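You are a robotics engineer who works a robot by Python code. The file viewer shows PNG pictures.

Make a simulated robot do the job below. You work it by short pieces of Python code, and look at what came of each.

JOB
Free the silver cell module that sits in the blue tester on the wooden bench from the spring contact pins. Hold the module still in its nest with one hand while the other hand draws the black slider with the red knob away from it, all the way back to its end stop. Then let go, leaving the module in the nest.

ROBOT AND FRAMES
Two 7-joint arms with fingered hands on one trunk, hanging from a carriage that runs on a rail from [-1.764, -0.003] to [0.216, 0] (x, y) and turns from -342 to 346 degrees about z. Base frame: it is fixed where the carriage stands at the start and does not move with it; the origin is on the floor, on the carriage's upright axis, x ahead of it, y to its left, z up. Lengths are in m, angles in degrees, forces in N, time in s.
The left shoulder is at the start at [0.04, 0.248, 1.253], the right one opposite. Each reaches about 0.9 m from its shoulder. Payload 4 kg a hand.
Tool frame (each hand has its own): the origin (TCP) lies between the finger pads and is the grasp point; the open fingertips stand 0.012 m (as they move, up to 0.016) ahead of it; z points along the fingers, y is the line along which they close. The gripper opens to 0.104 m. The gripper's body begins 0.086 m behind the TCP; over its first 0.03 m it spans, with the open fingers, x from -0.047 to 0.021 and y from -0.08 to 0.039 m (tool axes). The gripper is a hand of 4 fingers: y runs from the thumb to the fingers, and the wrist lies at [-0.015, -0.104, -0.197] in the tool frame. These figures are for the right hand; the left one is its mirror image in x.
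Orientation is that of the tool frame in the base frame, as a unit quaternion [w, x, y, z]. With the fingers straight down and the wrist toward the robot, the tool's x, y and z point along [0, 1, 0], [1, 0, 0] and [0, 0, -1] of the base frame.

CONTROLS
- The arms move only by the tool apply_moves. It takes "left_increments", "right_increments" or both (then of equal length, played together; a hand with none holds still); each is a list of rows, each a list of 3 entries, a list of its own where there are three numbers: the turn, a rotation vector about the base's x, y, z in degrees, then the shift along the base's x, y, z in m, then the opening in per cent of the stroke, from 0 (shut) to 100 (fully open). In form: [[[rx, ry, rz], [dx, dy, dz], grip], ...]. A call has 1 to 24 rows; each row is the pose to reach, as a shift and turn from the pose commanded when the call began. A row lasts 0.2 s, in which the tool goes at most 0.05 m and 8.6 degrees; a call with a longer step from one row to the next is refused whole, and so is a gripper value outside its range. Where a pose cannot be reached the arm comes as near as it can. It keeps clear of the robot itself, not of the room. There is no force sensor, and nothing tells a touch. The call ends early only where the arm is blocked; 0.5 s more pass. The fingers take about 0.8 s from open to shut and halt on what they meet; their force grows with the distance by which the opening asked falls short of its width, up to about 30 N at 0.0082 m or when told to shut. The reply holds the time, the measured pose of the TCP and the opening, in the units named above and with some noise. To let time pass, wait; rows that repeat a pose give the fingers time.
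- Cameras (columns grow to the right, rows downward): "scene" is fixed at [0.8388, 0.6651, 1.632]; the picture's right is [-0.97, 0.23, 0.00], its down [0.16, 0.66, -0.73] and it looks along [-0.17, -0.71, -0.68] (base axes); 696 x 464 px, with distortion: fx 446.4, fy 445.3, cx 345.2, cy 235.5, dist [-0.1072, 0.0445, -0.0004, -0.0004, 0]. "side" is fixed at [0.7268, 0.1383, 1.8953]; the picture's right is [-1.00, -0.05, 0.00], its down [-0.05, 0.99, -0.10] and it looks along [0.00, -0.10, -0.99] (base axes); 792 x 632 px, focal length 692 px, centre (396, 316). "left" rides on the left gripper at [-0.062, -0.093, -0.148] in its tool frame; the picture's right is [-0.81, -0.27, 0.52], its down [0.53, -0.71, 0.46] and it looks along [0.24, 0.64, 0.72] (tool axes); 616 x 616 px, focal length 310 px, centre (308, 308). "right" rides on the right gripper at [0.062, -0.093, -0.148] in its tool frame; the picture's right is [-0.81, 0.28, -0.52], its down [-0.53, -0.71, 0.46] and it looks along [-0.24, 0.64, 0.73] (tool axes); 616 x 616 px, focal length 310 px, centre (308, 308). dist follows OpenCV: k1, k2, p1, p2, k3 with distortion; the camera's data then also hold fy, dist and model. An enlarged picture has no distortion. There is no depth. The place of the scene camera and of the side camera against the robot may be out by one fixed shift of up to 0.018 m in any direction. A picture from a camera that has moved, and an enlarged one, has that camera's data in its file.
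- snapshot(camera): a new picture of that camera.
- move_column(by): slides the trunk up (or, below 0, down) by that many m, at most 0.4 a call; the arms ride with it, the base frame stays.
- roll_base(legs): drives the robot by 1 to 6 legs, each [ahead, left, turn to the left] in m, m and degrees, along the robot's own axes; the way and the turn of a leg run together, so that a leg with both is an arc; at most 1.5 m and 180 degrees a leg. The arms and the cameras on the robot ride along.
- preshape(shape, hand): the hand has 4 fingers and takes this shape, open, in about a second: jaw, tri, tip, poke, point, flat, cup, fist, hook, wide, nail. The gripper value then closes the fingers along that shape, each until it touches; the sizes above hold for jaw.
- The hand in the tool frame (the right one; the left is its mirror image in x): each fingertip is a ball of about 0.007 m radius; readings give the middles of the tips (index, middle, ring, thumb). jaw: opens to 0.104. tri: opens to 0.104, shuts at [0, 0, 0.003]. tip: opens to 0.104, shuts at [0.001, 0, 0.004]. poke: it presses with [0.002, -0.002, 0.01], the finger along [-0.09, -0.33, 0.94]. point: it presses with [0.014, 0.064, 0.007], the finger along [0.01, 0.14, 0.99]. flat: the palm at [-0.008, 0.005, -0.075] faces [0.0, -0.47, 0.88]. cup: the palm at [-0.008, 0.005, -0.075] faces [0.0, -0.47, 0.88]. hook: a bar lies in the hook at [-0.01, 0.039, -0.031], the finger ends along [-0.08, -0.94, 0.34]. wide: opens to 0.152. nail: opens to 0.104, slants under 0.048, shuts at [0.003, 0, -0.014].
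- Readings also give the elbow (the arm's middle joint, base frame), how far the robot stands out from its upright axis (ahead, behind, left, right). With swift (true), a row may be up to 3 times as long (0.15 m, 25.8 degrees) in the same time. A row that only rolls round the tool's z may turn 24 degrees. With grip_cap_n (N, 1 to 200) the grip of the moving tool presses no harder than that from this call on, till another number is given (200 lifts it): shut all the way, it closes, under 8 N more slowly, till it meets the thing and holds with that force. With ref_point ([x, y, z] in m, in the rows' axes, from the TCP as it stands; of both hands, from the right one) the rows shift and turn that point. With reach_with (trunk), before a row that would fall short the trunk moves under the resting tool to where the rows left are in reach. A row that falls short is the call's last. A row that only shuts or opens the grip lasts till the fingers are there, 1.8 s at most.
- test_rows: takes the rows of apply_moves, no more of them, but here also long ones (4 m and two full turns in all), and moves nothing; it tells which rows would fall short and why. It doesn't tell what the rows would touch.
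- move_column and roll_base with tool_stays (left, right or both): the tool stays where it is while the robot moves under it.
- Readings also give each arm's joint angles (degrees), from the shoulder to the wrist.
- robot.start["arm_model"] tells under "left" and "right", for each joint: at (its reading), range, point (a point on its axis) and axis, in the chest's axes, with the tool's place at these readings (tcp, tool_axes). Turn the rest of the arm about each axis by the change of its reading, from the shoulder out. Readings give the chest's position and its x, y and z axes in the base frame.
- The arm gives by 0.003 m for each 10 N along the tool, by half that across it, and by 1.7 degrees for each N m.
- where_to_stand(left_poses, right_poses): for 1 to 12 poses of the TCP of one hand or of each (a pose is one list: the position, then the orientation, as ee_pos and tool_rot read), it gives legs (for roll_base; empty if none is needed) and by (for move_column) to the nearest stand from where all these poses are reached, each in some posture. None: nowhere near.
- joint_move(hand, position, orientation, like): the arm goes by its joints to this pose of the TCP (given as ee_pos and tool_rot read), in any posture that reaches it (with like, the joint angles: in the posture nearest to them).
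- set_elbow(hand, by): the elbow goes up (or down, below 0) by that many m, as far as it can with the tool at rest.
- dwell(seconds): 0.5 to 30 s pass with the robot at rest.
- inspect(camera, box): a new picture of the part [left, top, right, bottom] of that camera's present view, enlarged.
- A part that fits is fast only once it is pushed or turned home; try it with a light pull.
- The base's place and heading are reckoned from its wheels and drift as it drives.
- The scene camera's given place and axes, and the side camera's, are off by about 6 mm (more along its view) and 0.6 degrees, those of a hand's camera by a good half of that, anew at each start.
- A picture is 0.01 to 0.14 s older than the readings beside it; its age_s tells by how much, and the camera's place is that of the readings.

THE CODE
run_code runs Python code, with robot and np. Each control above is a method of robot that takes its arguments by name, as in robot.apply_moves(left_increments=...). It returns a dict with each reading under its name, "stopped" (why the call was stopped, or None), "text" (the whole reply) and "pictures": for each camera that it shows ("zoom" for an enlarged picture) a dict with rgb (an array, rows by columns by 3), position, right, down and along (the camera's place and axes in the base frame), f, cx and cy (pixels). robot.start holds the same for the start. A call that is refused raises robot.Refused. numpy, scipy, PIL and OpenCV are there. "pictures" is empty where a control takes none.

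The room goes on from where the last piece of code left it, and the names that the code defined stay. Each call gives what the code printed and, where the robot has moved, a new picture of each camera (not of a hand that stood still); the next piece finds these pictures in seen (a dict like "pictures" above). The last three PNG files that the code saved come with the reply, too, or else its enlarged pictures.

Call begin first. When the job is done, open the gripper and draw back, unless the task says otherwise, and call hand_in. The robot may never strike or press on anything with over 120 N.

Request:
begin()

```text
The code runs in /workdir/runs/start0.
clock: 0.0
left_ee_pos: [0.5126, 0.2649, 1.2228]
left_tool_rot: [-0.001, 0.706, 0.708, 0.0]
left_gripper_width: 0.1039
left_shape: jaw
left_fingertips: [[-0.0062, 0.0577, 0.0024], [0.0105, 0.0589, 0.0039], [0.0275, 0.0595, -0.0007], [0.0, -0.0584, 0.0018]]
left_joint angles: [66.4, 52.1, -32.7, 117.2, 61.5, -106.4, 43.1]
left_elbow: [0.2453, 0.4926, 1.1921]
right_ee_pos: [0.6063, -0.1777, 1.2592]
right_tool_rot: [-0.001, 0.707, 0.707, -0.001]
right_gripper_width: 0.1037
right_shape: jaw
right_fingertips: [[0.0061, 0.058, 0.0031], [-0.0105, 0.0592, 0.0039], [-0.0281, 0.059, -0.0004], [-0.0001, -0.0588, 0.0014]]
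right_joint angles: [93.3, 39.1, -62.7, 93.6, -115.2, 95.7, -133.0]
right_elbow: [0.3076, -0.4305, 1.282]
trunk travel left (down, up): [-0.375, 0.388]
robot x, y, heading: [-0.0003, -0.0009, -0.1]
stands out: [0.683, 0.094, 0.577, 0.513]
chest position: [-0.0002, -0.0009, 1.2534]
chest axes: [[1.0, 0.0, 0.0], [0.0, 1.0, 0.0], [0.0, 0.0, 1.0]]
at 0 s; pictures: scene, right, left, side
```

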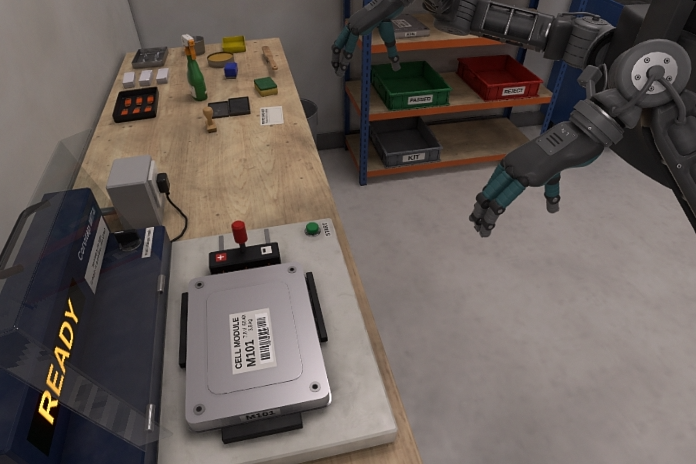

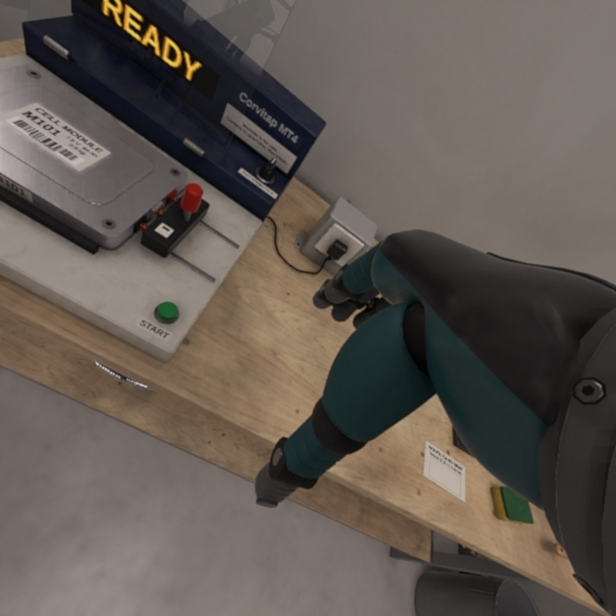

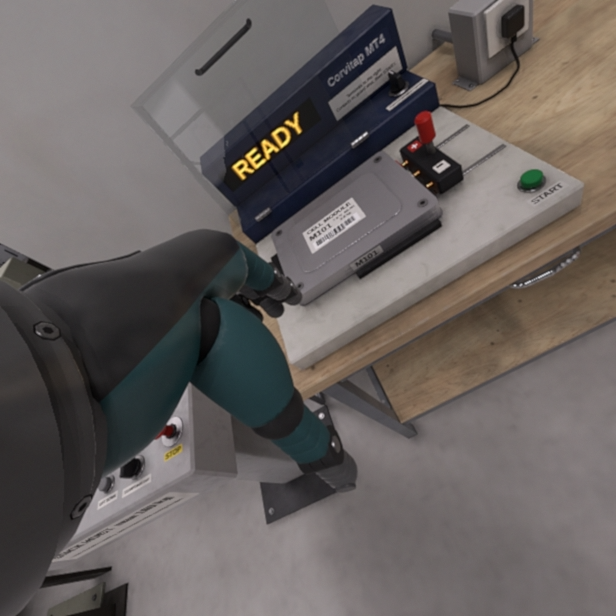

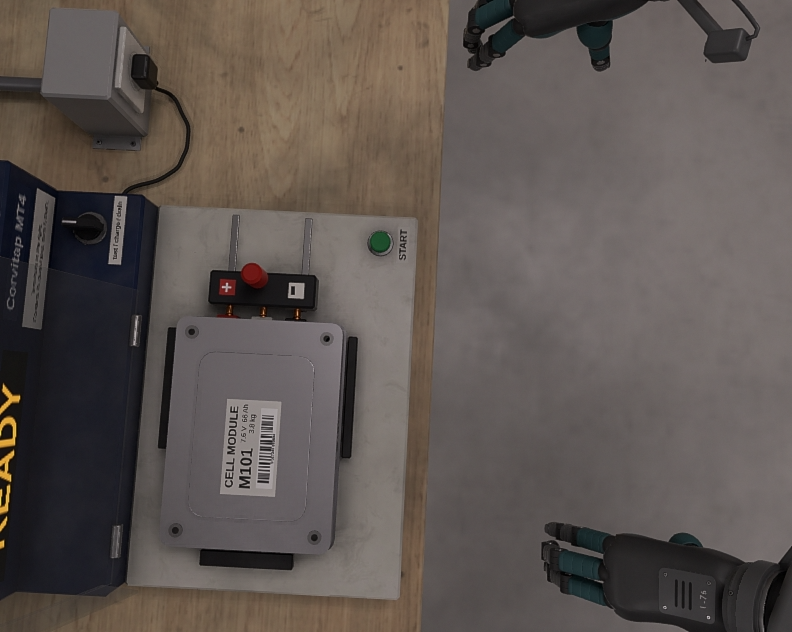

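```python
import pickle
print(robot.start.keys())
for k,v in robot.start['pictures'].items():
    print(k,{a:b for a,b in v.items() if a!='rgb'})
print(robot.start['arm_model'])
z1=robot.inspect(camera='side',box=[170,190,370,350])
z2=robot.inspect(camera='scene',box=[180,200,340,310])
z3=robot.inspect(camera='right',box=[100,150,260,310])
for z in (z1,z2,z3):
    print({a:b for a,b in z['pictures']['zoom'].items() if a!='rgb'}, z['pictures']['zoom']['rgb'].shape)
```

```text
dict_keys(['stopped', 'text', 'clock', 'left_ee_pos', 'left_tool_rot', 'left_gripper_width', 'left_shape', 'left_fingertips', 'left_joint angles', 'left_elbow', 'right_ee_pos', 'right_tool_rot', 'right_gripper_width', 'right_shape', 'right_fingertips', 'right_joint angles', 'right_elbow', 'trunk travel left (down, up)', 'robot x, y, heading', 'stands out', 'chest position', 'chest axes', 'pictures', 'arm_model'])
scene {'position': array([0.8388, 0.6651, 1.632 ]), 'right': array([-0.9735,  0.2287,  0.    ]), 'down': array([ 0.156 ,  0.6641, -0.7312]), 'along': array([-0.1672, -0.7118, -0.6821]), 'f': 446.4, 'cx': 345.2, 'cy': 235.5, 'fy': 445.3, 'dist': array([-0.1072,  0.0445, -0.0004, -0.0004,  0.    ]), 'model': 'radial', 'age_s': 0.027}
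right {'position': array([ 0.5147, -0.1184,  1.4064]), 'right': array([ 0.2764, -0.8102,  0.5169]), 'down': array([-0.7121, -0.5338, -0.456 ]), 'along': array([ 0.6453, -0.2421, -0.7245]), 'f': 309.6, 'cx': 308.0, 'cy': 308.0, 'age_s': 0.019}
left {'position': array([0.418 , 0.2045, 1.3713]), 'right': array([-0.2757, -0.8102, -0.5173]), 'down': array([-0.712 ,  0.5336, -0.4563]), 'along': array([ 0.6457,  0.2425, -0.7241]), 'f': 309.6, 'cx': 308.0, 'cy': 308.0, 'age_s': 0.05}
side {'position': array([0.7268, 0.1383, 1.8953]), 'right': array([-0.9989, -0.0475,  0.    ]), 'down': array([-0.0472,  0.9935, -0.1038]), 'along': array([ 0.0049, -0.1037, -0.9946]), 'f': 691.8, 'cx': 396.0, 'cy': 316.0, 'age_s': 0.02}
{'left': {'at': [66.4, 52.05, -32.66, 117.15, 61.53, -106.4, 43.09], 'range': [[-66.0, 170.0], [-23.0, 147.0], [-147.0, 147.0], [2.0, 144.0], [-164.0, 164.0], [-115.0, 115.0], [-172.0, 172.0]], 'point': [[0.04, 0.1765, 0.0], [0.04, 0.2483, 0.0], [0.0948, 0.325, -0.0239], [0.2452, 0.4939, -0.0614], [0.3147, 0.4372, 0.0131], [0.4078, 0.2806, 0.1678], [0.4409, 0.2806, 0.1239]], 'axis': [[0.0, -1.0, 0.0], [0.4004, 0.0, 0.9163], [-0.5635, -0.7886, 0.2462], [0.3923, -0.5177, -0.7603], [-0.3898, 0.6551, -0.6472], [-0.5454, -0.7305, -0.411], [-0.6018, 0.0, 0.7987]], 'slides': [False, False, False, False, False, False, False], 'tcp': [0.5123, 0.2656, -0.0294], 'tool_axes': [[-0.0002, 1.0, -0.0001], [1.0, 0.0002, -0.0001], [-0.0001, -0.0001, -1.0]]}, 'right': {'at': [93.32, 39.07, -62.68, 93.62, -115.24, 95.65, -132.96], 'range': [[-66.0, 170.0], [-23.0, 147.0], [-147.0, 147.0], [2.0, 144.0], [-164.0, 164.0], [-115.0, 115.0], [-172.0, 172.0]], 'point': [[0.04, -0.1765, 0.0], [0.04, -0.2483, 0.0], [0.1154, -0.3096, 0.0044], [0.3079, -0.4315, 0.0297], [0.387, -0.3676, 0.0868],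 [0.5023, -0.1936, 0.2031], [0.5354, -0.1935, 0.1592]], 'axis': [[0.0, -1.0, 0.0], [0.058, 0.0, -0.9983], [0.7751, -0.6302, 0.045], [-0.3402, -0.3563, 0.8702], [0.4825, 0.7282, 0.4868], [-0.585, 0.6815, -0.4397], [0.6012, 0.0006, -0.7991]], 'slides': [False, False, False, False, False, False, False], 'tcp': [0.6066, -0.1784, 0.0058], 'tool_axes': [[-0.0003, 1.0, 0.0005], [1.0, 0.0003, -0.0007], [-0.0007, 0.0005, -1.0]]}}
{'position': array([0.7268, 0.1383, 1.8953]), 'right': array([-0.9989, -0.0475,  0.    ]), 'down': array([-0.0472,  0.9935, -0.1038]), 'along': array([ 0.0049, -0.1037, -0.9946]), 'f': 2732.7, 'cx': 893.7, 'cy': 497.7, 'age_s': 0.02} (632, 792, 3)
{'position': array([0.8388, 0.6651, 1.632 ]), 'right': array([-0.9735,  0.2287,  0.    ]), 'down': array([ 0.156 ,  0.6641, -0.7312]), 'along': array([-0.1672, -0.7118, -0.6821]), 'f': 1831.2, 'cx': 703.1, 'cy': 148.0, 'age_s': 0.027} (460, 696, 3)
{'position': array([ 0.5147, -0.1184,  1.4064]), 'right': array([ 0.2764, -0.8102,  0.5169]), 'down': array([-0.7121, -0.5338, -0.456 ]), 'along': array([ 0.6453, -0.2421, -0.7245]), 'f': 1192.1, 'cx': 800.8, 'cy': 608.3, 'age_s': 0.019} (616, 616, 3)
at 0 s; pictures: 002_zoom.png, 003_zoom.png, 004_zoom.png
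```

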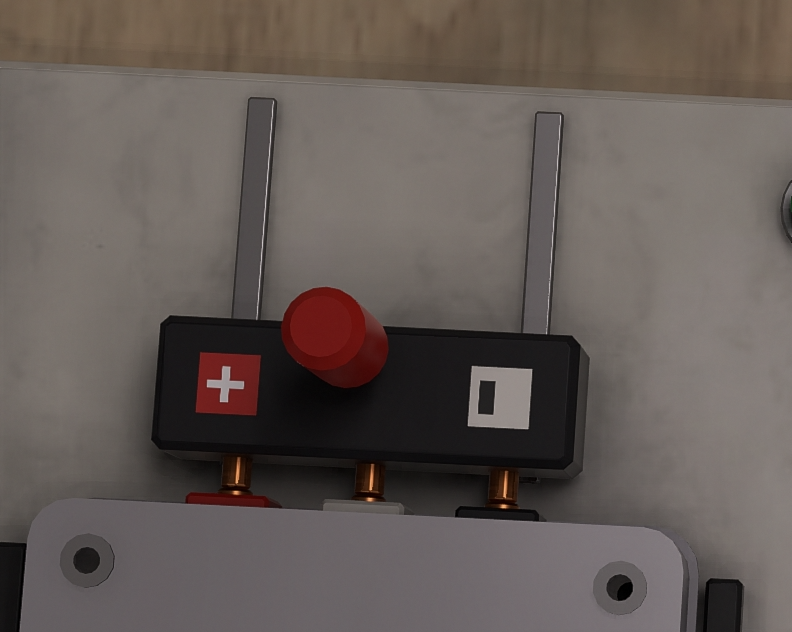

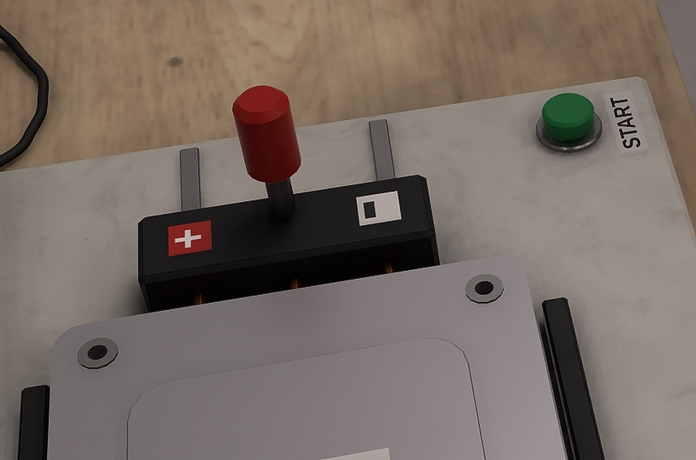

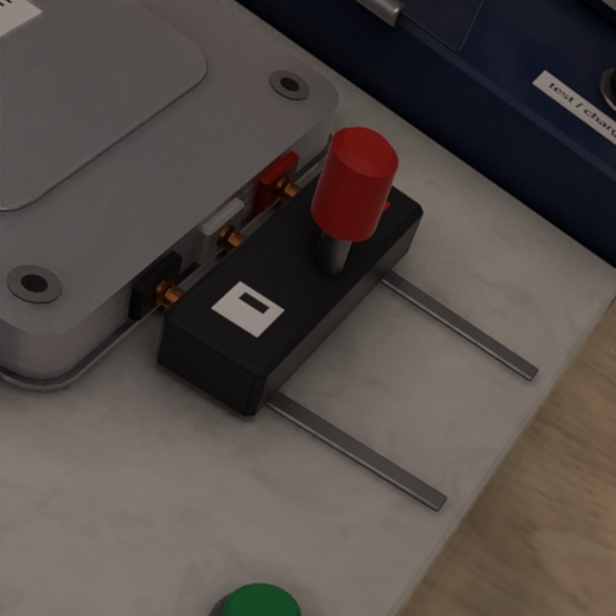

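```python
import cv2
from PIL import Image
def ray(p,u,v):
    if 'dist' in p:
        K=np.array([[p['f'],0,p['cx']],[0,p['fy'],p['cy']],[0,0,1]])
        x,y=cv2.undistortPoints(np.array([[[u,v]]],float),K,np.array(p['dist']))[0,0]
    else:
        x=(u-p['cx'])/p['f'];y=(v-p['cy'])/p['f']
    d=np.array(p['along'])+x*np.array(p['right'])+y*np.array(p['down'])
    return np.array(p['position']),d/np.linalg.norm(d)
def tri(*obs):
    A=np.zeros((3,3));b=np.zeros(3);rs=[]
    for p,u,v in obs:
        o,d=ray(p,u,v);M=np.eye(3)-np.outer(d,d);A+=M;b+=M@o;rs.append((o,M))
    X=np.linalg.solve(A,b)
    return X,[round(float(np.linalg.norm(M@(X-o))),4) for o,M in rs]
def onz(p,u,v,z):
    o,d=ray(p,u,v);return o+d*(z-o[2])/d[2]
def proj(p,X):
    d=np.array(X)-p['position'];x=d@p['right']/(d@p['along']);y=d@p['down']/(d@p['along'])
    if 'dist' in p:
        k1,k2,p1,p2,k3=p['dist'];r2=x*x+y*y;s=1+k1*r2+k2*r2*r2
        x,y=x*s+2*p1*x*y+p2*(r2+2*x*x),y*s+p1*(r2+2*y*y)+2*p2*x*y
        return np.array([p['cx']+p['f']*x,p['cy']+p['fy']*y])
    return np.array([p['cx']+p['f']*x,p['cy']+p['f']*y])
np.set_printoptions(precision=4,suppress=True)
Z1,Z2,Z3=[z['pictures']['zoom'] for z in (z1,z2,z3)]
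z4=robot.inspect(camera='left',box=[370,90,510,230]);Z4=z4['pictures']['zoom']
z5=robot.inspect(camera='right',box=[200,80,320,210])
z6=robot.inspect(camera='left',box=[250,130,460,330]);Z6=z6['pictures']['zoom']
print('knobtop',tri((Z1,321,326),(Z2,261,100),(Z3,362,150)))
print('screw far',tri((Z1,86,560),(Z2,97,352),(Z3,289,84)))
print('screw near',tri((Z1,620,587),(Z2,484,288),(Z3,34,284)))
print('rail far end',tri((Z1,262,98),(Z2,190,149),(Z3,535,373)))
print('rail near end',tri((Z1,549,113),(Z2,378,121),(Z3,441,503)))
print('minus',tri((Z1,500,398),(Z2,379,208),(Z3,248,309)))
```

```text
knobtop (array([0.8986, 0.0038, 1.0674]), [0.0107, 0.0073, 0.0062])
screw far (array([0.988 , 0.0733, 0.9932]), [0.0101, 0.0067, 0.0055])
screw near (array([0.8117, 0.0735, 0.9933]), [0.0098, 0.007, 0.0045])
rail far end (array([ 0.9483, -0.0911,  0.9633]), [0.0098, 0.0067, 0.0042])
rail near end (array([ 0.8484, -0.0905,  0.9635]), [0.0096, 0.0067, 0.0039])
minus (array([0.8542, 0.0134, 0.998 ]), [0.0099, 0.0069, 0.0045])
at 0 s; pictures: 005_zoom.png, 006_zoom.png, 007_zoom.png
```

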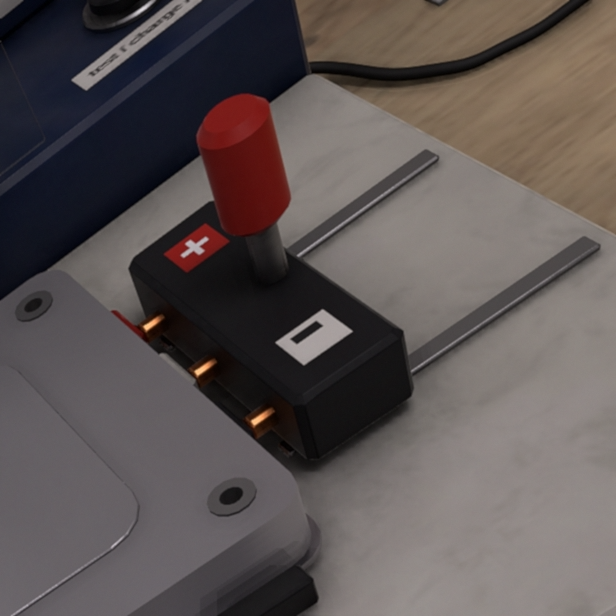

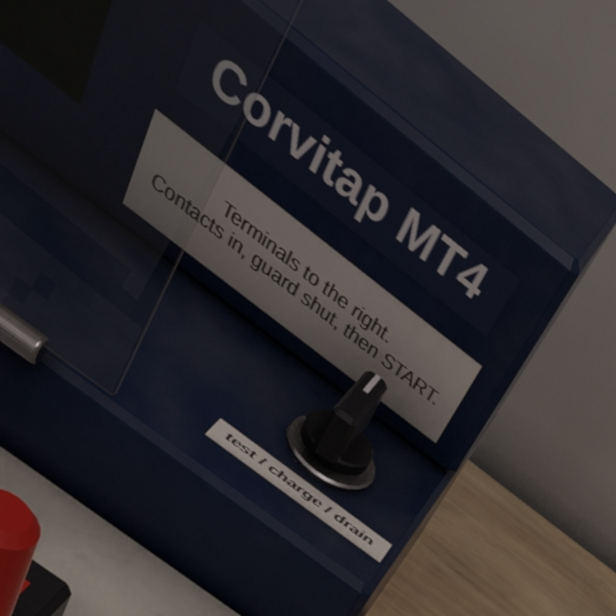

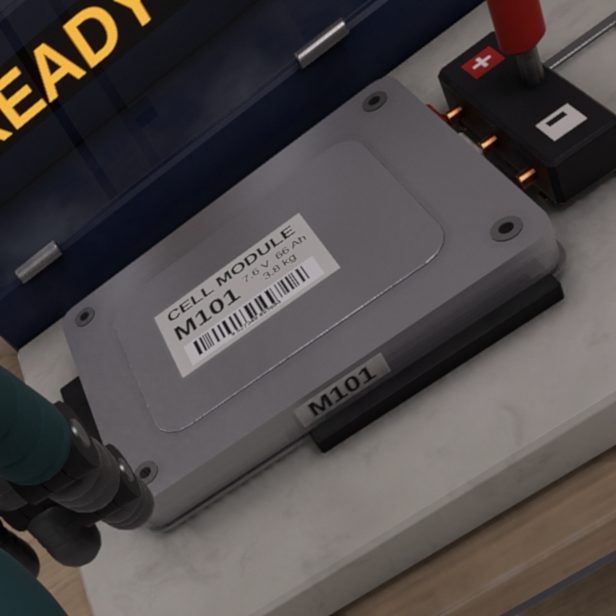

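```python
S=robot.start['pictures']
pts={
'knobtop':dict(side=(Z1,321,326),scene=(Z2,261,100),right=(Z3,362,150),left=(Z4,235,117)),
'screwfar':dict(side=(Z1,86,560),scene=(Z2,97,352),right=(Z3,289,84),left=(Z4,34,305)),
'screwnear':dict(side=(Z1,620,587),scene=(Z2,484,288),right=(Z3,34,284),left=(Z4,232,496)),
'railfar':dict(side=(Z1,262,98),scene=(Z2,190,149),right=(Z3,535,373),left=(Z4,433,154)),
'railnear':dict(side=(Z1,549,113),scene=(Z2,378,121),right=(Z3,441,503),left=(Z4,593,242)),
'minus':dict(side=(Z1,500,398),scene=(Z2,379,208),right=(Z3,248,309),left=(Z4,314,337)),
'plus':dict(side=(Z1,228,384),scene=(Z2,189,238),left=(Z4,196,248)),
'screwLfar':dict(side=(S['side'],175,530),scene=(S['scene'],199,409),left=(Z6,85,316)),
'screwLnear':dict(side=(S['side'],314,537),scene=(S['scene'],315,386),left=(Z6,146,471)),
}
for k,d in pts.items():
    print(k)
    for c in (['left','right'],['left','right','scene'],['left','scene'],['side','scene'],['side','left']):
        if all(a in d for a in c): print('  ',c,tri(*[d[a] for a in c]))
```

```text
knobtop
   ['left', 'right'] (array([0.9106, 0.0084, 1.0509]), [0.002, 0.002])
   ['left', 'right', 'scene'] (array([0.8935, 0.0068, 1.0664]), [0.0095, 0.0048, 0.0071])
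   ['left', 'scene'] (array([0.8904, 0.0138, 1.0726]), [0.007, 0.007])
   ['side', 'scene'] (array([0.8987, 0.0107, 1.0813]), [0.007, 0.007])
   ['side', 'left'] (array([0.9128, 0.0066, 1.0515]), [0.0018, 0.0018])
screwfar
   ['left', 'right'] (array([1.0029, 0.0796, 0.9759]), [0.0023, 0.0023])
   ['left', 'right', 'scene'] (array([0.9828, 0.0758, 0.9931]), [0.0089, 0.005, 0.0057])
   ['left', 'scene'] (array([0.9787, 0.0822, 1.0001]), [0.0059, 0.0059])
   ['side', 'scene'] (array([0.9864, 0.0793, 1.0075]), [0.0065, 0.0065])
   ['side', 'left'] (array([1.0021, 0.0786, 0.9788]), [0.002, 0.002])
screwnear
   ['left', 'right'] (array([0.8239, 0.0795, 0.9747]), [0.0028, 0.0028])
   ['left', 'right', 'scene'] (array([0.8079, 0.0761, 0.9936]), [0.0095, 0.0062, 0.0054])
   ['left', 'scene'] (array([0.8039, 0.0842, 1.0026]), [0.005, 0.005])
   ['side', 'scene'] (array([0.8123, 0.0803, 1.0071]), [0.0066, 0.0066])
   ['side', 'left'] (array([0.8222, 0.0793, 0.9795]), [0.0021, 0.0021])
railfar
   ['left', 'right'] (array([ 0.969 , -0.0904,  0.9383]), [0.0017, 0.0017])
   ['left', 'right', 'scene'] (array([ 0.9439, -0.0867,  0.9624]), [0.0107, 0.0056, 0.0063])
   ['left', 'scene'] (array([ 0.9387, -0.0765,  0.9705]), [0.0069, 0.0069])
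   ['side', 'scene'] (array([ 0.9476, -0.0842,  0.9751]), [0.0071, 0.0071])
   ['side', 'left'] (array([ 0.9637, -0.09  ,  0.944 ]), [0.0031, 0.0031])
railnear
   ['left', 'right'] (array([ 0.8653, -0.09  ,  0.9384]), [0.0022, 0.0022])
   ['left', 'right', 'scene'] (array([ 0.8447, -0.0862,  0.9626]), [0.0108, 0.006, 0.0063])
   ['left', 'scene'] (array([ 0.8402, -0.0748,  0.9719]), [0.0066, 0.0066])
   ['side', 'scene'] (array([ 0.8489, -0.0835,  0.9748]), [0.0071, 0.0071])
   ['side', 'left'] (array([ 0.8616, -0.0894,  0.9441]), [0.0031, 0.0031])
minus
   ['left', 'right'] (array([0.8689, 0.0179, 0.9776]), [0.0024, 0.0024])
   ['left', 'right', 'scene'] (array([0.8502, 0.0166, 0.9976]), [0.0101, 0.006, 0.0059])
   ['left', 'scene'] (array([0.8459, 0.0256, 1.0061]), [0.0059, 0.0059])
   ['side', 'scene'] (array([0.8544, 0.0207, 1.0113]), [0.0067, 0.0067])
   ['side', 'left'] (array([0.8662, 0.0179, 0.9824]), [0.0023, 0.0023])
plus
   ['left', 'scene'] (array([0.9356, 0.0244, 1.0046]), [0.0064, 0.0064])
   ['side', 'scene'] (array([0.9436, 0.02  , 1.0112]), [0.0064, 0.0064])
   ['side', 'left'] (array([0.9582, 0.0176, 0.9822]), [0.0024, 0.0024])
screwLfar
   ['left', 'scene'] (array([0.9817, 0.3277, 0.9971]), [0.0033, 0.0033])
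   ['side', 'scene'] (array([0.9881, 0.328 , 1.0064]), [0.0064, 0.0064])
   ['side', 'left'] (array([1.0025, 0.3342, 0.9804]), [0.0009, 0.0009])
screwLnear
   ['left', 'scene'] (array([0.806 , 0.3273, 0.9996]), [0.0014, 0.0014])
   ['side', 'scene'] (array([0.8137, 0.3289, 1.0081]), [0.0066, 0.0066])
   ['side', 'left'] (array([0.8229, 0.3336, 0.982 ]), [0.0004, 0.0004])
at 0 s; pictures: none, as the robot has not moved
```

```python
from scipy.spatial.transform import Rotation as Rot
R0=np.array([[0,1,0],[1,0,0],[0,0,-1]],float).T
def Rdown(yaw,tilt=0):
    # yaw: heading of tool y about base z ; tilt about tool x
    return Rot.from_euler('z',yaw,degrees=True).as_matrix()@R0@Rot.from_euler('x',tilt,degrees=True).as_matrix()
def quat(R):
    q=Rot.from_matrix(R).as_quat();return [float(q[3]),float(q[0]),float(q[1]),float(q[2])]
def mat(q): return Rot.from_quat([q[1],q[2],q[3],q[0]]).as_matrix()
for yr in (0,45,70,90):
  for yl in (0,-30):
    L=[[0.90,0.22,z]+quat(Rdown(yl)) for z in (0.97,1.10)]
    Rr=[[0.911,y,z]+quat(Rdown(yr)) for y in (0.008,-0.09) for z in (1.02,1.14)]
    try:
        r=robot.where_to_stand(left_poses=L,right_poses=Rr);print(yr,yl,r['text'])
    except Exception as e: print(yr,yl,e)
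for uv in [(445,50),(435,300),(422,600)]:
    print('bench edge',onz(S['side'],*uv,0.90))
for uv in [(136,330),(117,541)]:
    print('hinge',onz(S['side'],*uv,1.0))
```

```text
0 0 legs: [[0.2128, 0.0004, 0.0]]
by: 0.0
0 -30 legs: [[0.2128, 0.0004, 0.0]]
by: 0.0
45 0 legs: [[0.2128, 0.0004, 0.0]]
by: 0.0
45 -30 legs: [[0.2128, 0.0004, 0.0]]
by: 0.0
70 0 legs: [[0.2128, 0.0004, 0.0], [0.0, 0.0, 15.0]]
by: 0.0
70 -30 legs: [[0.2128, 0.0004, 0.0], [0.0, 0.0, 15.0]]
by: 0.0
90 0 legs: [[0.2128, 0.0004, 0.0], [0.0, 0.0, 15.0]]
by: 0.0
90 -30 legs: [[0.2128, 0.0004, 0.0], [0.0, 0.0, 15.0]]
by: 0.0
bench edge [ 0.6771 -0.3716  0.9   ]
bench edge [0.6763 0.0085 0.9   ]
bench edge [0.6769 0.4285 0.9   ]
hinge [1.0676 0.0792 1.    ]
hinge [1.0684 0.346  1.    ]
at 0 s; pictures: scene, side
```

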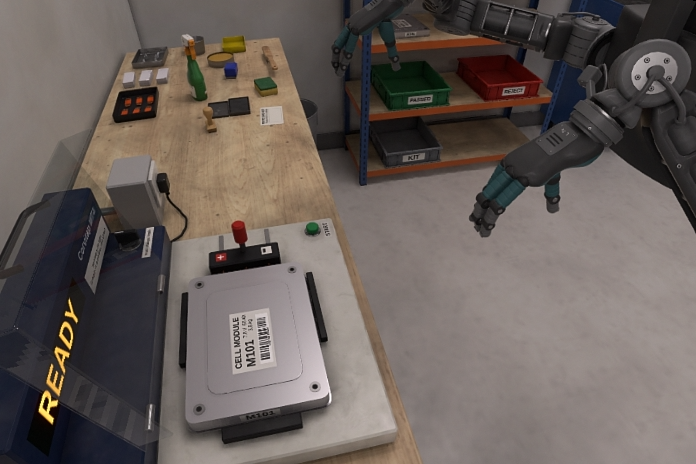

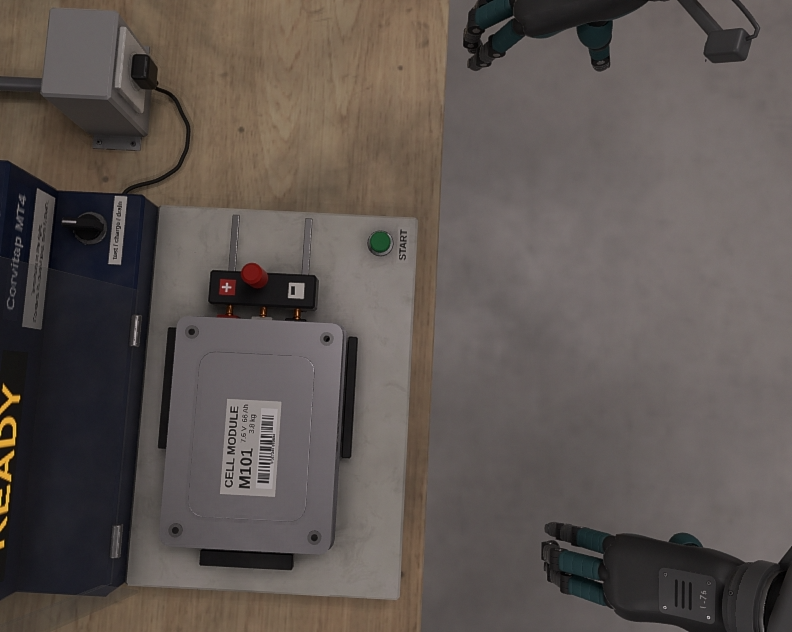

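```python
REF_side=robot.inspect(camera='side',box=[130,190,430,600])['pictures']['zoom']
REF_scene=robot.inspect(camera='scene',box=[160,200,400,464])['pictures']['zoom']
r=robot.roll_base(legs=[[0.21,0,0]]);print(r['text'])
```

```text
clock: 1.9
left_ee_pos: [0.7231, 0.2641, 1.2239]
left_tool_rot: [-0.001, 0.706, 0.708, 0.0]
left_gripper_width: 0.1039
left_shape: jaw
left_fingertips: [[-0.0062, 0.0577, 0.0024], [0.0105, 0.0589, 0.0039], [0.0275, 0.0595, -0.0007], [0.0, -0.0584, 0.0018]]
left_joint angles: [66.4, 52.0, -32.7, 117.2, 61.5, -106.4, 43.1]
left_elbow: [0.4549, 0.4933, 1.1929]
right_ee_pos: [0.8173, -0.178, 1.2589]
right_tool_rot: [-0.001, 0.707, 0.707, -0.001]
right_gripper_width: 0.1037
right_shape: jaw
right_fingertips: [[0.0061, 0.058, 0.0031], [-0.0105, 0.0592, 0.0039], [-0.0281, 0.059, -0.0004], [-0.0001, -0.0588, 0.0014]]
right_joint angles: [93.3, 39.1, -62.7, 93.6, -115.2, 95.6, -133.0]
right_elbow: [0.518, -0.4298, 1.2821]
trunk travel left (down, up): [-0.375, 0.388]
robot x, y, heading: [0.2107, 0.0008, -0.1]
stands out: [0.683, 0.094, 0.577, 0.513]
chest position: [0.2104, -0.0001, 1.2537]
chest axes: [[1.0, 0.0, 0.0004], [0.0, 1.0, 0.0], [-0.0004, 0.0, 1.0]]
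at 2 s; pictures: scene, right, left, side, 017_zoom.png, 018_zoom.png
```

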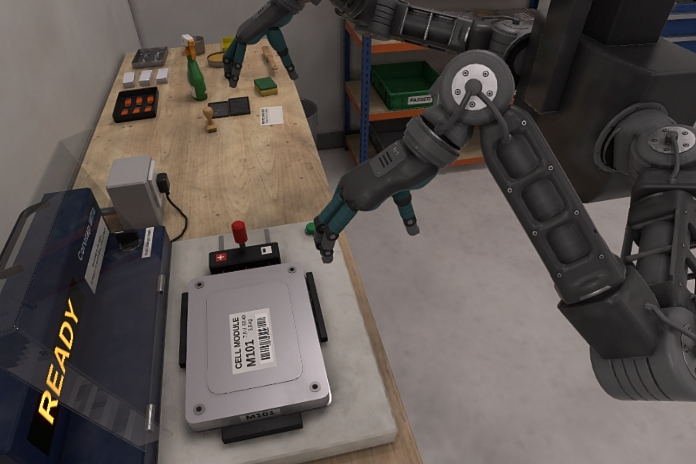

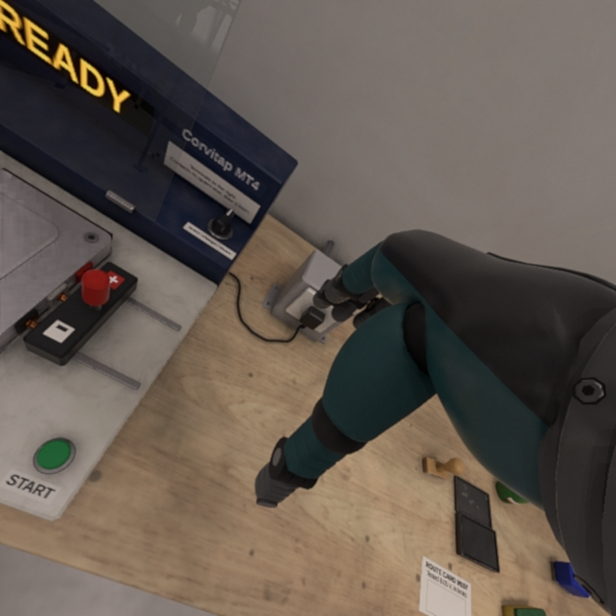

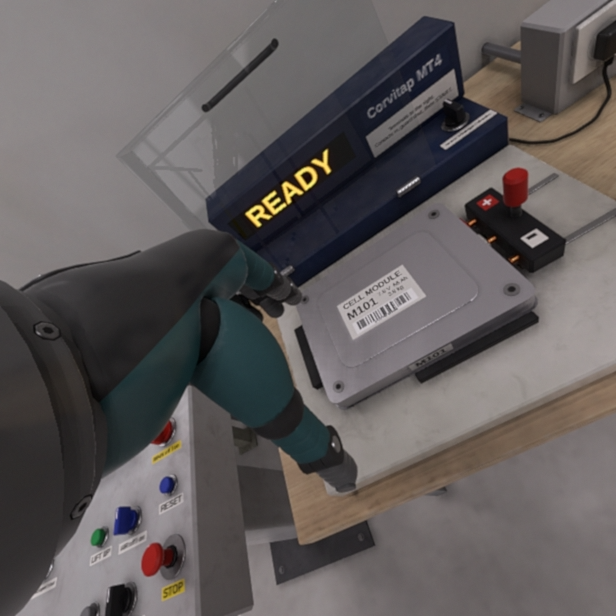

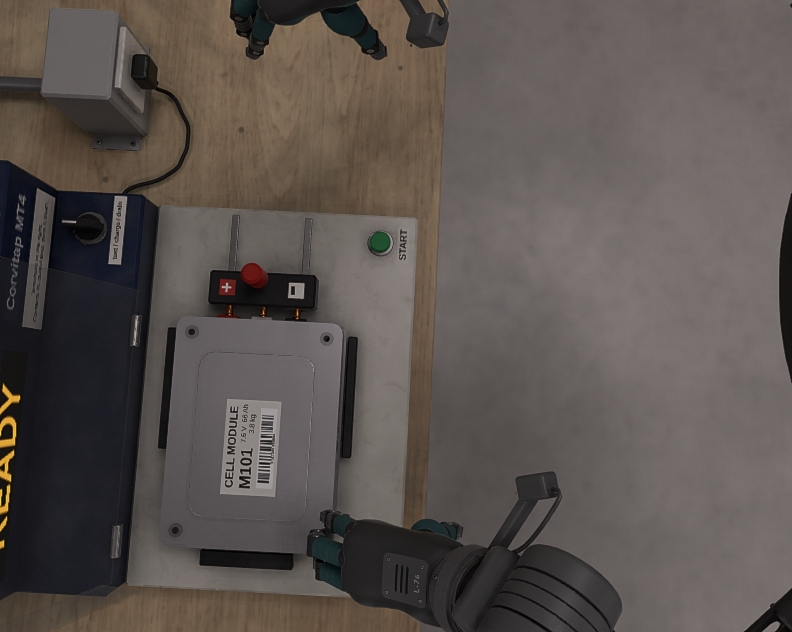

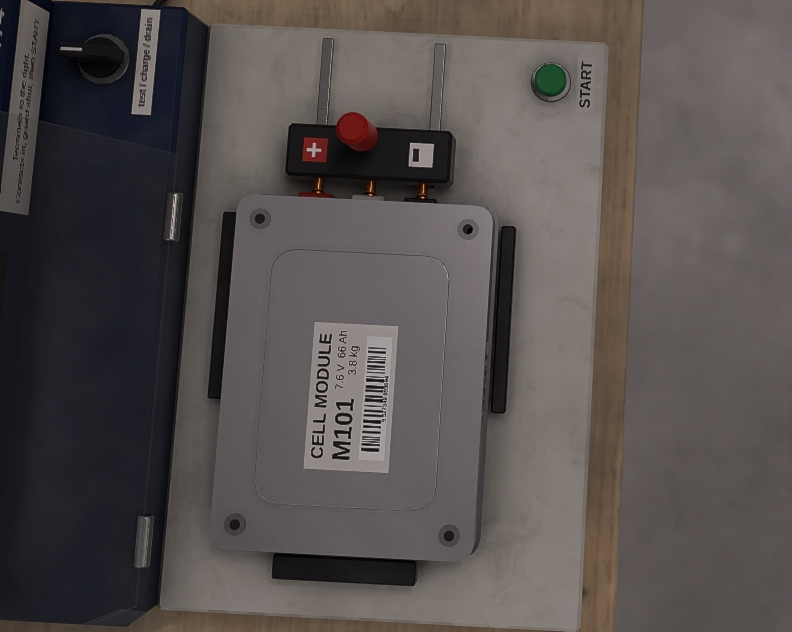

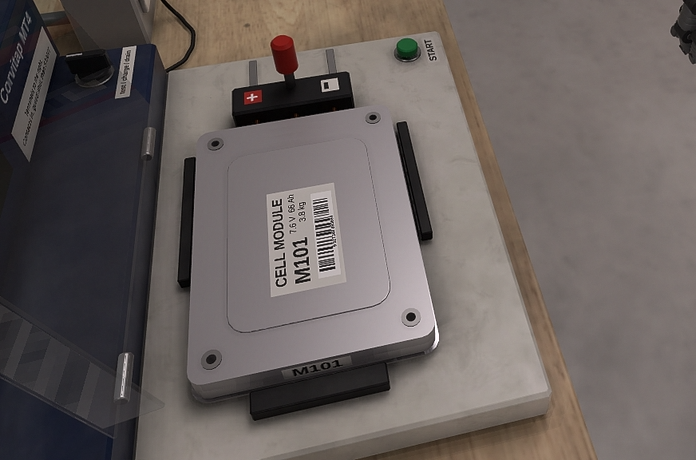

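```python
state=r
def pose(h): return np.array(state[h+'_ee_pos']),mat(state[h+'_tool_rot'])
CMD={h:pose(h) for h in ('left','right')}
GR={'left':100,'right':100}
def rows_for(h,way,step=0.03,ang=6):
    p0,Rc=CMD[h];pp,Rp=p0,Rc;g0=GR[h];rows=[]
    for p,R,g in way:
        p=np.array(p,float);rv=Rot.from_matrix(R@Rp.T).as_rotvec()
        n=max(1,int(np.ceil(np.linalg.norm(p-pp)/step-1e-6)),int(np.ceil(np.degrees(np.linalg.norm(rv))/ang-1e-6)))
        for i in range(1,n+1):
            t=i/n;Ri=Rot.from_rotvec(rv*t).as_matrix()@Rp
            rows.append([Rot.from_matrix(Ri@Rc.T).as_rotvec(degrees=True).tolist(),(pp+(p-pp)*t-p0).tolist(),float(g0+(g-g0)*t)])
        pp,Rp,g0=p,R,g
    return rows
for yr in (0,30,45,60,75,90):
    rows=rows_for('right',[([0.911,0.008,1.14],Rdown(yr),60),([0.911,0.008,1.025],Rdown(yr),60),([0.911,-0.08,1.025],Rdown(yr),60)],step=0.05,ang=8)
    t=robot.test_rows(right_increments=rows);print(yr,len(rows),t['text'])
for yl in (0,-20,-40):
    rows=rows_for('left',[([0.90,0.22,1.10],Rdown(yl),0),([0.90,0.22,0.97],Rdown(yl),0)],step=0.05,ang=8)
    t=robot.test_rows(left_increments=rows);print(yl,len(rows),t['text'])
Z7=robot.inspect(camera='right',box=[10,220,190,400])['pictures']['zoom']
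Z8=robot.inspect(camera='left',box=[420,140,590,310])['pictures']['zoom']
```

```text
0 10 every row is in reach
right fingertips at the last pose, as now bent (base frame): [[0.969, -0.074, 1.022], [0.97, -0.091, 1.021], [0.97, -0.108, 1.025], [0.852, -0.08, 1.023]]
30 10 every row is in reach
right fingertips at the last pose, as now bent (base frame): [[0.958, -0.046, 1.022], [0.967, -0.06, 1.021], [0.976, -0.075, 1.025], [0.859, -0.11, 1.023]]
45 11 right hand would fall short: row 6, 7, 8, 9, 10, 11 (row 6: joint 7 at its end (1 is at the shoulder); short by 0.03 m and 6.0 degrees; another posture of the arm reaches the last pose; with reach_with the robot looks for a place from which the rows are in reach)
right fingertips at the last pose, as now bent (base frame): [[0.947, -0.035, 1.022], [0.96, -0.046, 1.021], [0.972, -0.058, 1.025], [0.869, -0.122, 1.023]]
60 13 right hand would fall short: row 6, 7, 8, 9, 10, 11, 12, 13 (row 6: joint 7 at its end (1 is at the shoulder); short by 0.02 m and 5.0 degrees; another posture of the arm reaches the last pose; with reach_with the robot looks for a place from which the rows are in reach)
right fingertips at the last pose, as now bent (base frame): [[0.934, -0.027, 1.022], [0.95, -0.035, 1.021], [0.964, -0.043, 1.025], [0.881, -0.132, 1.023]]
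75 15 right hand would fall short: row 6, 7, 8, 9, 10, 11, 12, 13, 14, 15 (row 6: joint 7 at its end (1 is at the shoulder); short by 0.018 m and 6.0 degrees; another posture of the arm reaches the last pose; with reach_with the robot looks for a place from which the rows are in reach)
right fingertips at the last pose, as now bent (base frame): [[0.92, -0.023, 1.022], [0.936, -0.026, 1.021], [0.953, -0.031, 1.025], [0.895, -0.137, 1.023]]
90 17 right hand would fall short: row 6, 7, 8, 9, 10, 11, 12, 13, 14, 15, 16, 17 (row 6: joint 7 at its end (1 is at the shoulder); short by 0.015 m and 6.0 degrees; another posture of the arm reaches the last pose; with reach_with the robot looks for a place from which the rows are in reach)
right fingertips at the last pose, as now bent (base frame): [[0.905, -0.022, 1.022], [0.922, -0.021, 1.021], [0.939, -0.021, 1.025], [0.911, -0.139, 1.023]]
0 8 every row is in reach
left fingertips at the last pose, as now bent (base frame): [[0.957, 0.215, 0.967], [0.958, 0.232, 0.966], [0.959, 0.249, 0.97], [0.84, 0.222, 0.968]]
-20 8 every row is in reach
left fingertips at the last pose, as now bent (base frame): [[0.952, 0.196, 0.967], [0.959, 0.211, 0.966], [0.965, 0.227, 0.97], [0.844, 0.242, 0.968]]
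-40 9 every row is in reach
left fingertips at the last pose, as now bent (base frame): [[0.94, 0.179, 0.967], [0.952, 0.192, 0.966], [0.963, 0.204, 0.97], [0.854, 0.259, 0.968]]
at 2 s; pictures: scene, side, 030_zoom.png, 031_zoom.png
```

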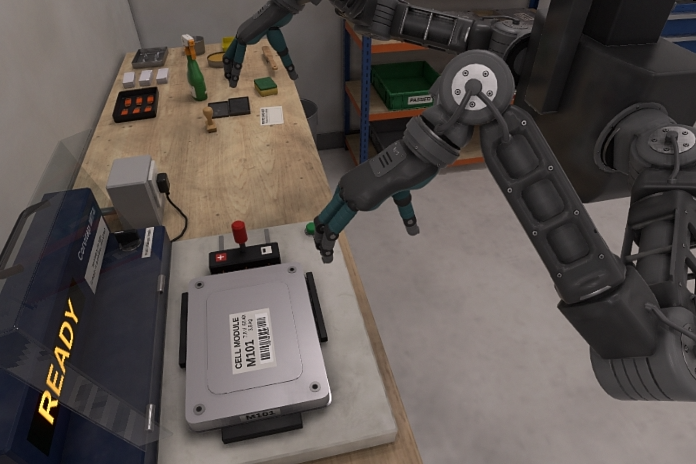

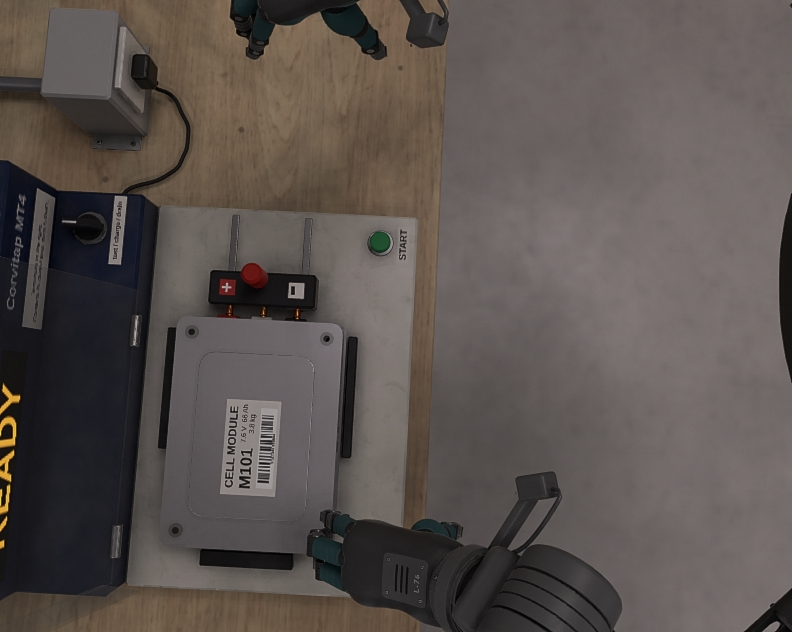

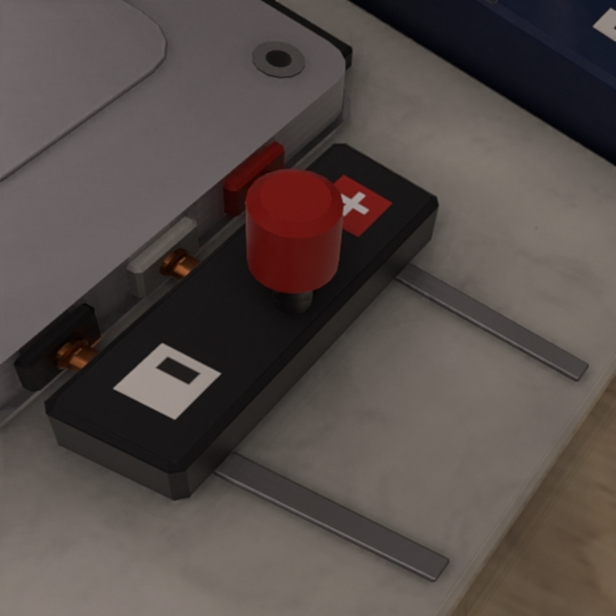

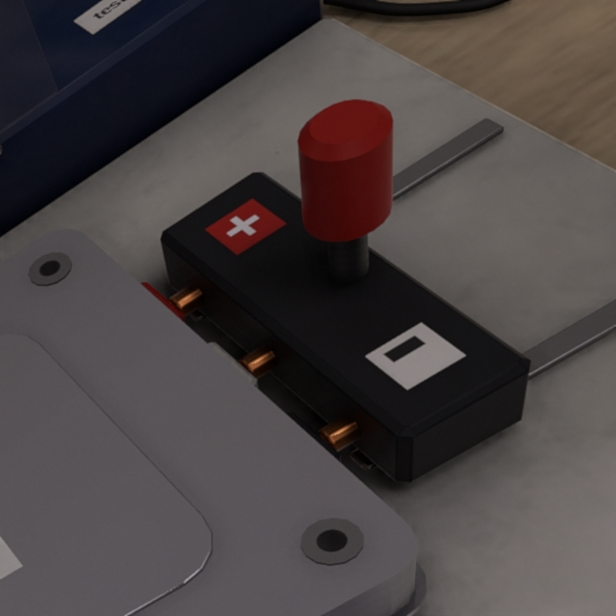

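```python
print('knob',tri((Z7,294,199),(Z8,346,124)),tri((Z7,294,199),(Z8,346,124),(Z3,362,150),(Z4,235,117)))
print('screwfar',tri((Z7,278,59),(Z8,50,268)),tri((Z7,278,59),(Z8,50,268),(Z3,289,84),(Z4,34,305)))
print('minus',tri((Z7,168,381),(Z8,415,355)))
print('plus',tri((Z7,355,205),(Z8,244,226)))
print('railfar',tri((Z7,583,372),(Z8,496,124)))
def go(left=None,right=None,step=0.03,ang=6,show=True,**kw):
    global state
    a={}
    if left: a['left']=rows_for('left',left,step,ang)
    if right: a['right']=rows_for('right',right,step,ang)
    n=max(len(v) for v in a.values())
    for v in a.values():
        while len(v)<n: v.append(v[-1])
    state=robot.apply_moves(**{k+'_increments':v for k,v in a.items()},**kw)
    for h,w in (('left',left),('right',right)):
        if w:
            CMD[h]=(np.array(w[-1][0],float),w[-1][1]);GR[h]=w[-1][2]
    if state['stopped']: print('STOPPED',state['stopped'],state['text'])
    if show: rep()
    return state
def rep():
    for h in ('left','right'):
        p,R=pose(h)
        print(h,p,'err mm',np.round((p-CMD[h][0])*1000,1),'rot err',np.round(Rot.from_matrix(R@CMD[h][1].T).as_rotvec(degrees=True),1),'w',state[h+'_gripper_width'])
RL=Rdown(0);RR=Rdown(10)
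go(left=[([0.905,0.235,1.08],RL,0)],right=[([0.905,0.008,1.13],RR,60)])
print(state['text'])
```

```text
knob (array([0.9096, 0.0085, 1.0492]), [0.0028, 0.0028]) (array([0.9095, 0.0085, 1.0507]), [0.0035, 0.0023, 0.0014, 0.0028])
screwfar (array([1.0001, 0.0801, 0.9736]), [0.0032, 0.0032]) (array([0.9998, 0.0797, 0.9764]), [0.0045, 0.0023, 0.0016, 0.0037])
minus (array([0.864 , 0.0179, 0.9772]), [0.0038, 0.0038])
plus (array([0.9588, 0.0175, 0.9747]), [0.0031, 0.0031])
railfar (array([ 0.9637, -0.0907,  0.9363]), [0.0033, 0.0033])
left [0.9057 0.2365 1.0804] err mm [0.7 1.5 0.4] rot err [0.1 0.1 0.2] w 0.0
right [0.9058 0.0092 1.1292] err mm [ 0.8  1.2 -0.8] rot err [ 0.2 -0.3 -0.2] w 0.0613
clock: 4.4
left_ee_pos: [0.9057, 0.2365, 1.0804]
left_tool_rot: [-0.001, 0.706, 0.708, 0.0]
left_gripper_width: 0.0
left_shape: jaw
left_fingertips: [[-0.0053, 0.0028, 0.0044], [0.0115, 0.0032, 0.0042], [0.0279, 0.0045, 0.0009], [-0.0004, -0.0094, 0.0032]]
left_joint angles: [65.8, 35.3, -48.7, 82.2, 44.8, -80.8, 32.4]
left_elbow: [0.515, 0.4183, 1.1599]
right_ee_pos: [0.9058, 0.0092, 1.1292]
right_tool_rot: [0.001, 0.644, 0.765, 0.003]
right_gripper_width: 0.0613
right_shape: jaw
right_fingertips: [[0.0062, 0.037, 0.0039], [-0.011, 0.0386, 0.0043], [-0.0267, 0.0397, 0.0001], [0.0008, -0.0378, 0.0034]]
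right_joint angles: [87.6, 11.0, -73.4, 65.7, -124.3, 76.1, -136.4]
right_elbow: [0.5725, -0.2779, 1.2451]
left joints allow a turn about the tool's z of: [90.0, -100.0]
right joints allow a turn about the tool's z of: [60.0, -20.0]
trunk travel left (down, up): [-0.375, 0.388]
robot x, y, heading: [0.2121, 0.0029, -0.0]
stands out: [0.767, 0.094, 0.5, 0.36]
chest position: [0.2105, -0.0001, 1.2534]
chest axes: [[1.0, -0.0001, 0.0], [0.0001, 1.0, 0.0], [0.0, 0.0, 1.0]]
at 4 s; pictures: scene, right, left, side
```

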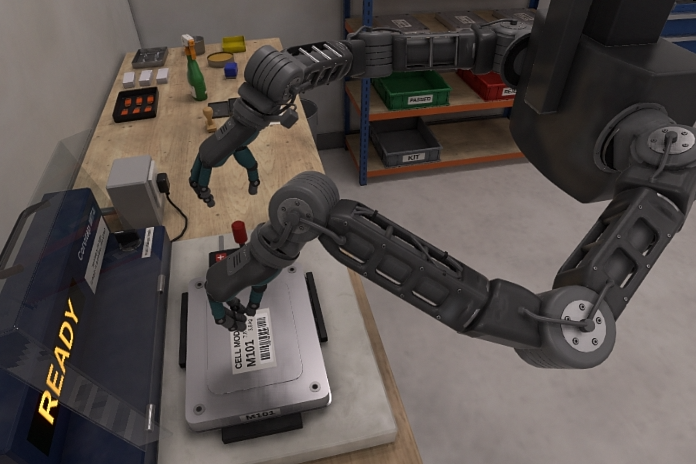

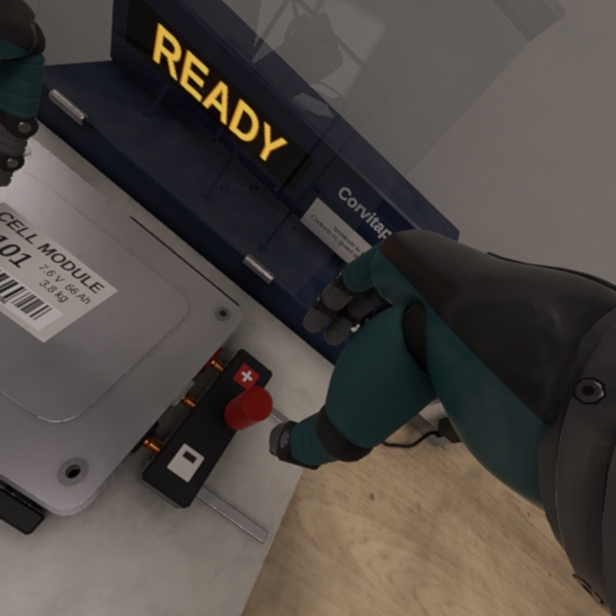

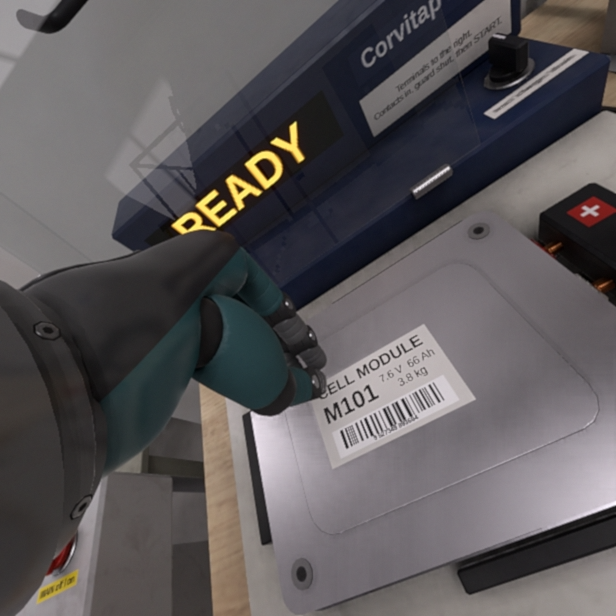

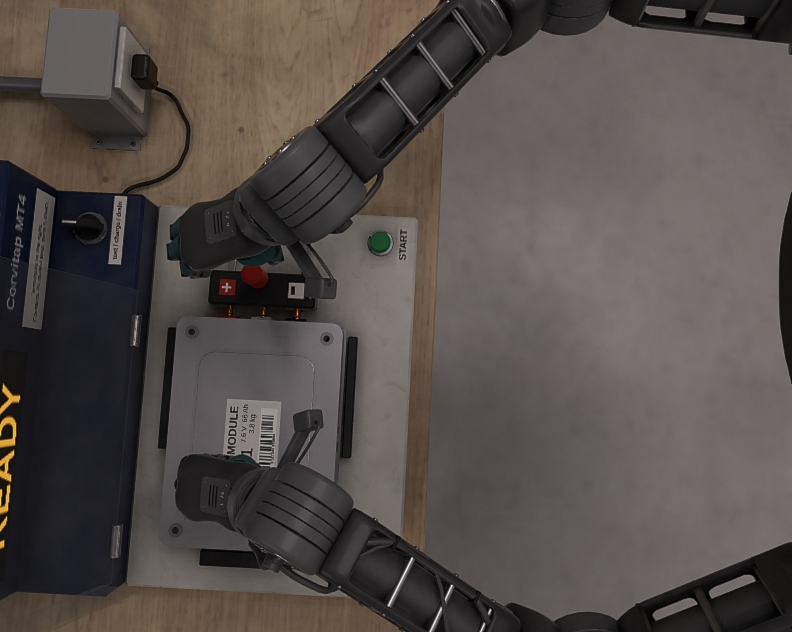

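```python
H=dict(seen)
Z9=robot.inspect(camera='right',box=[130,300,310,480])['pictures']['zoom']
go(left=[([0.908,0.235,1.005],RL,0)],right=[([0.909,0.008,1.075],RR,60)],step=0.02)
Z10=robot.inspect(camera='right',box=[190,270,390,470])['pictures']['zoom']
Z11=robot.inspect(camera='left',box=[240,270,420,450])['pictures']['zoom']
```

```text
left [0.9077 0.2369 1.0066] err mm [-0.3  1.9  1.6] rot err [0.1 0.1 0.2] w 0.0
right [0.9099 0.008  1.0737] err mm [ 0.9  0.  -1.3] rot err [ 0.2 -0.3 -0.2] w 0.0614
at 6 s; pictures: scene, right, left, side, 035_zoom.png, 037_zoom.png, 038_zoom.png
```

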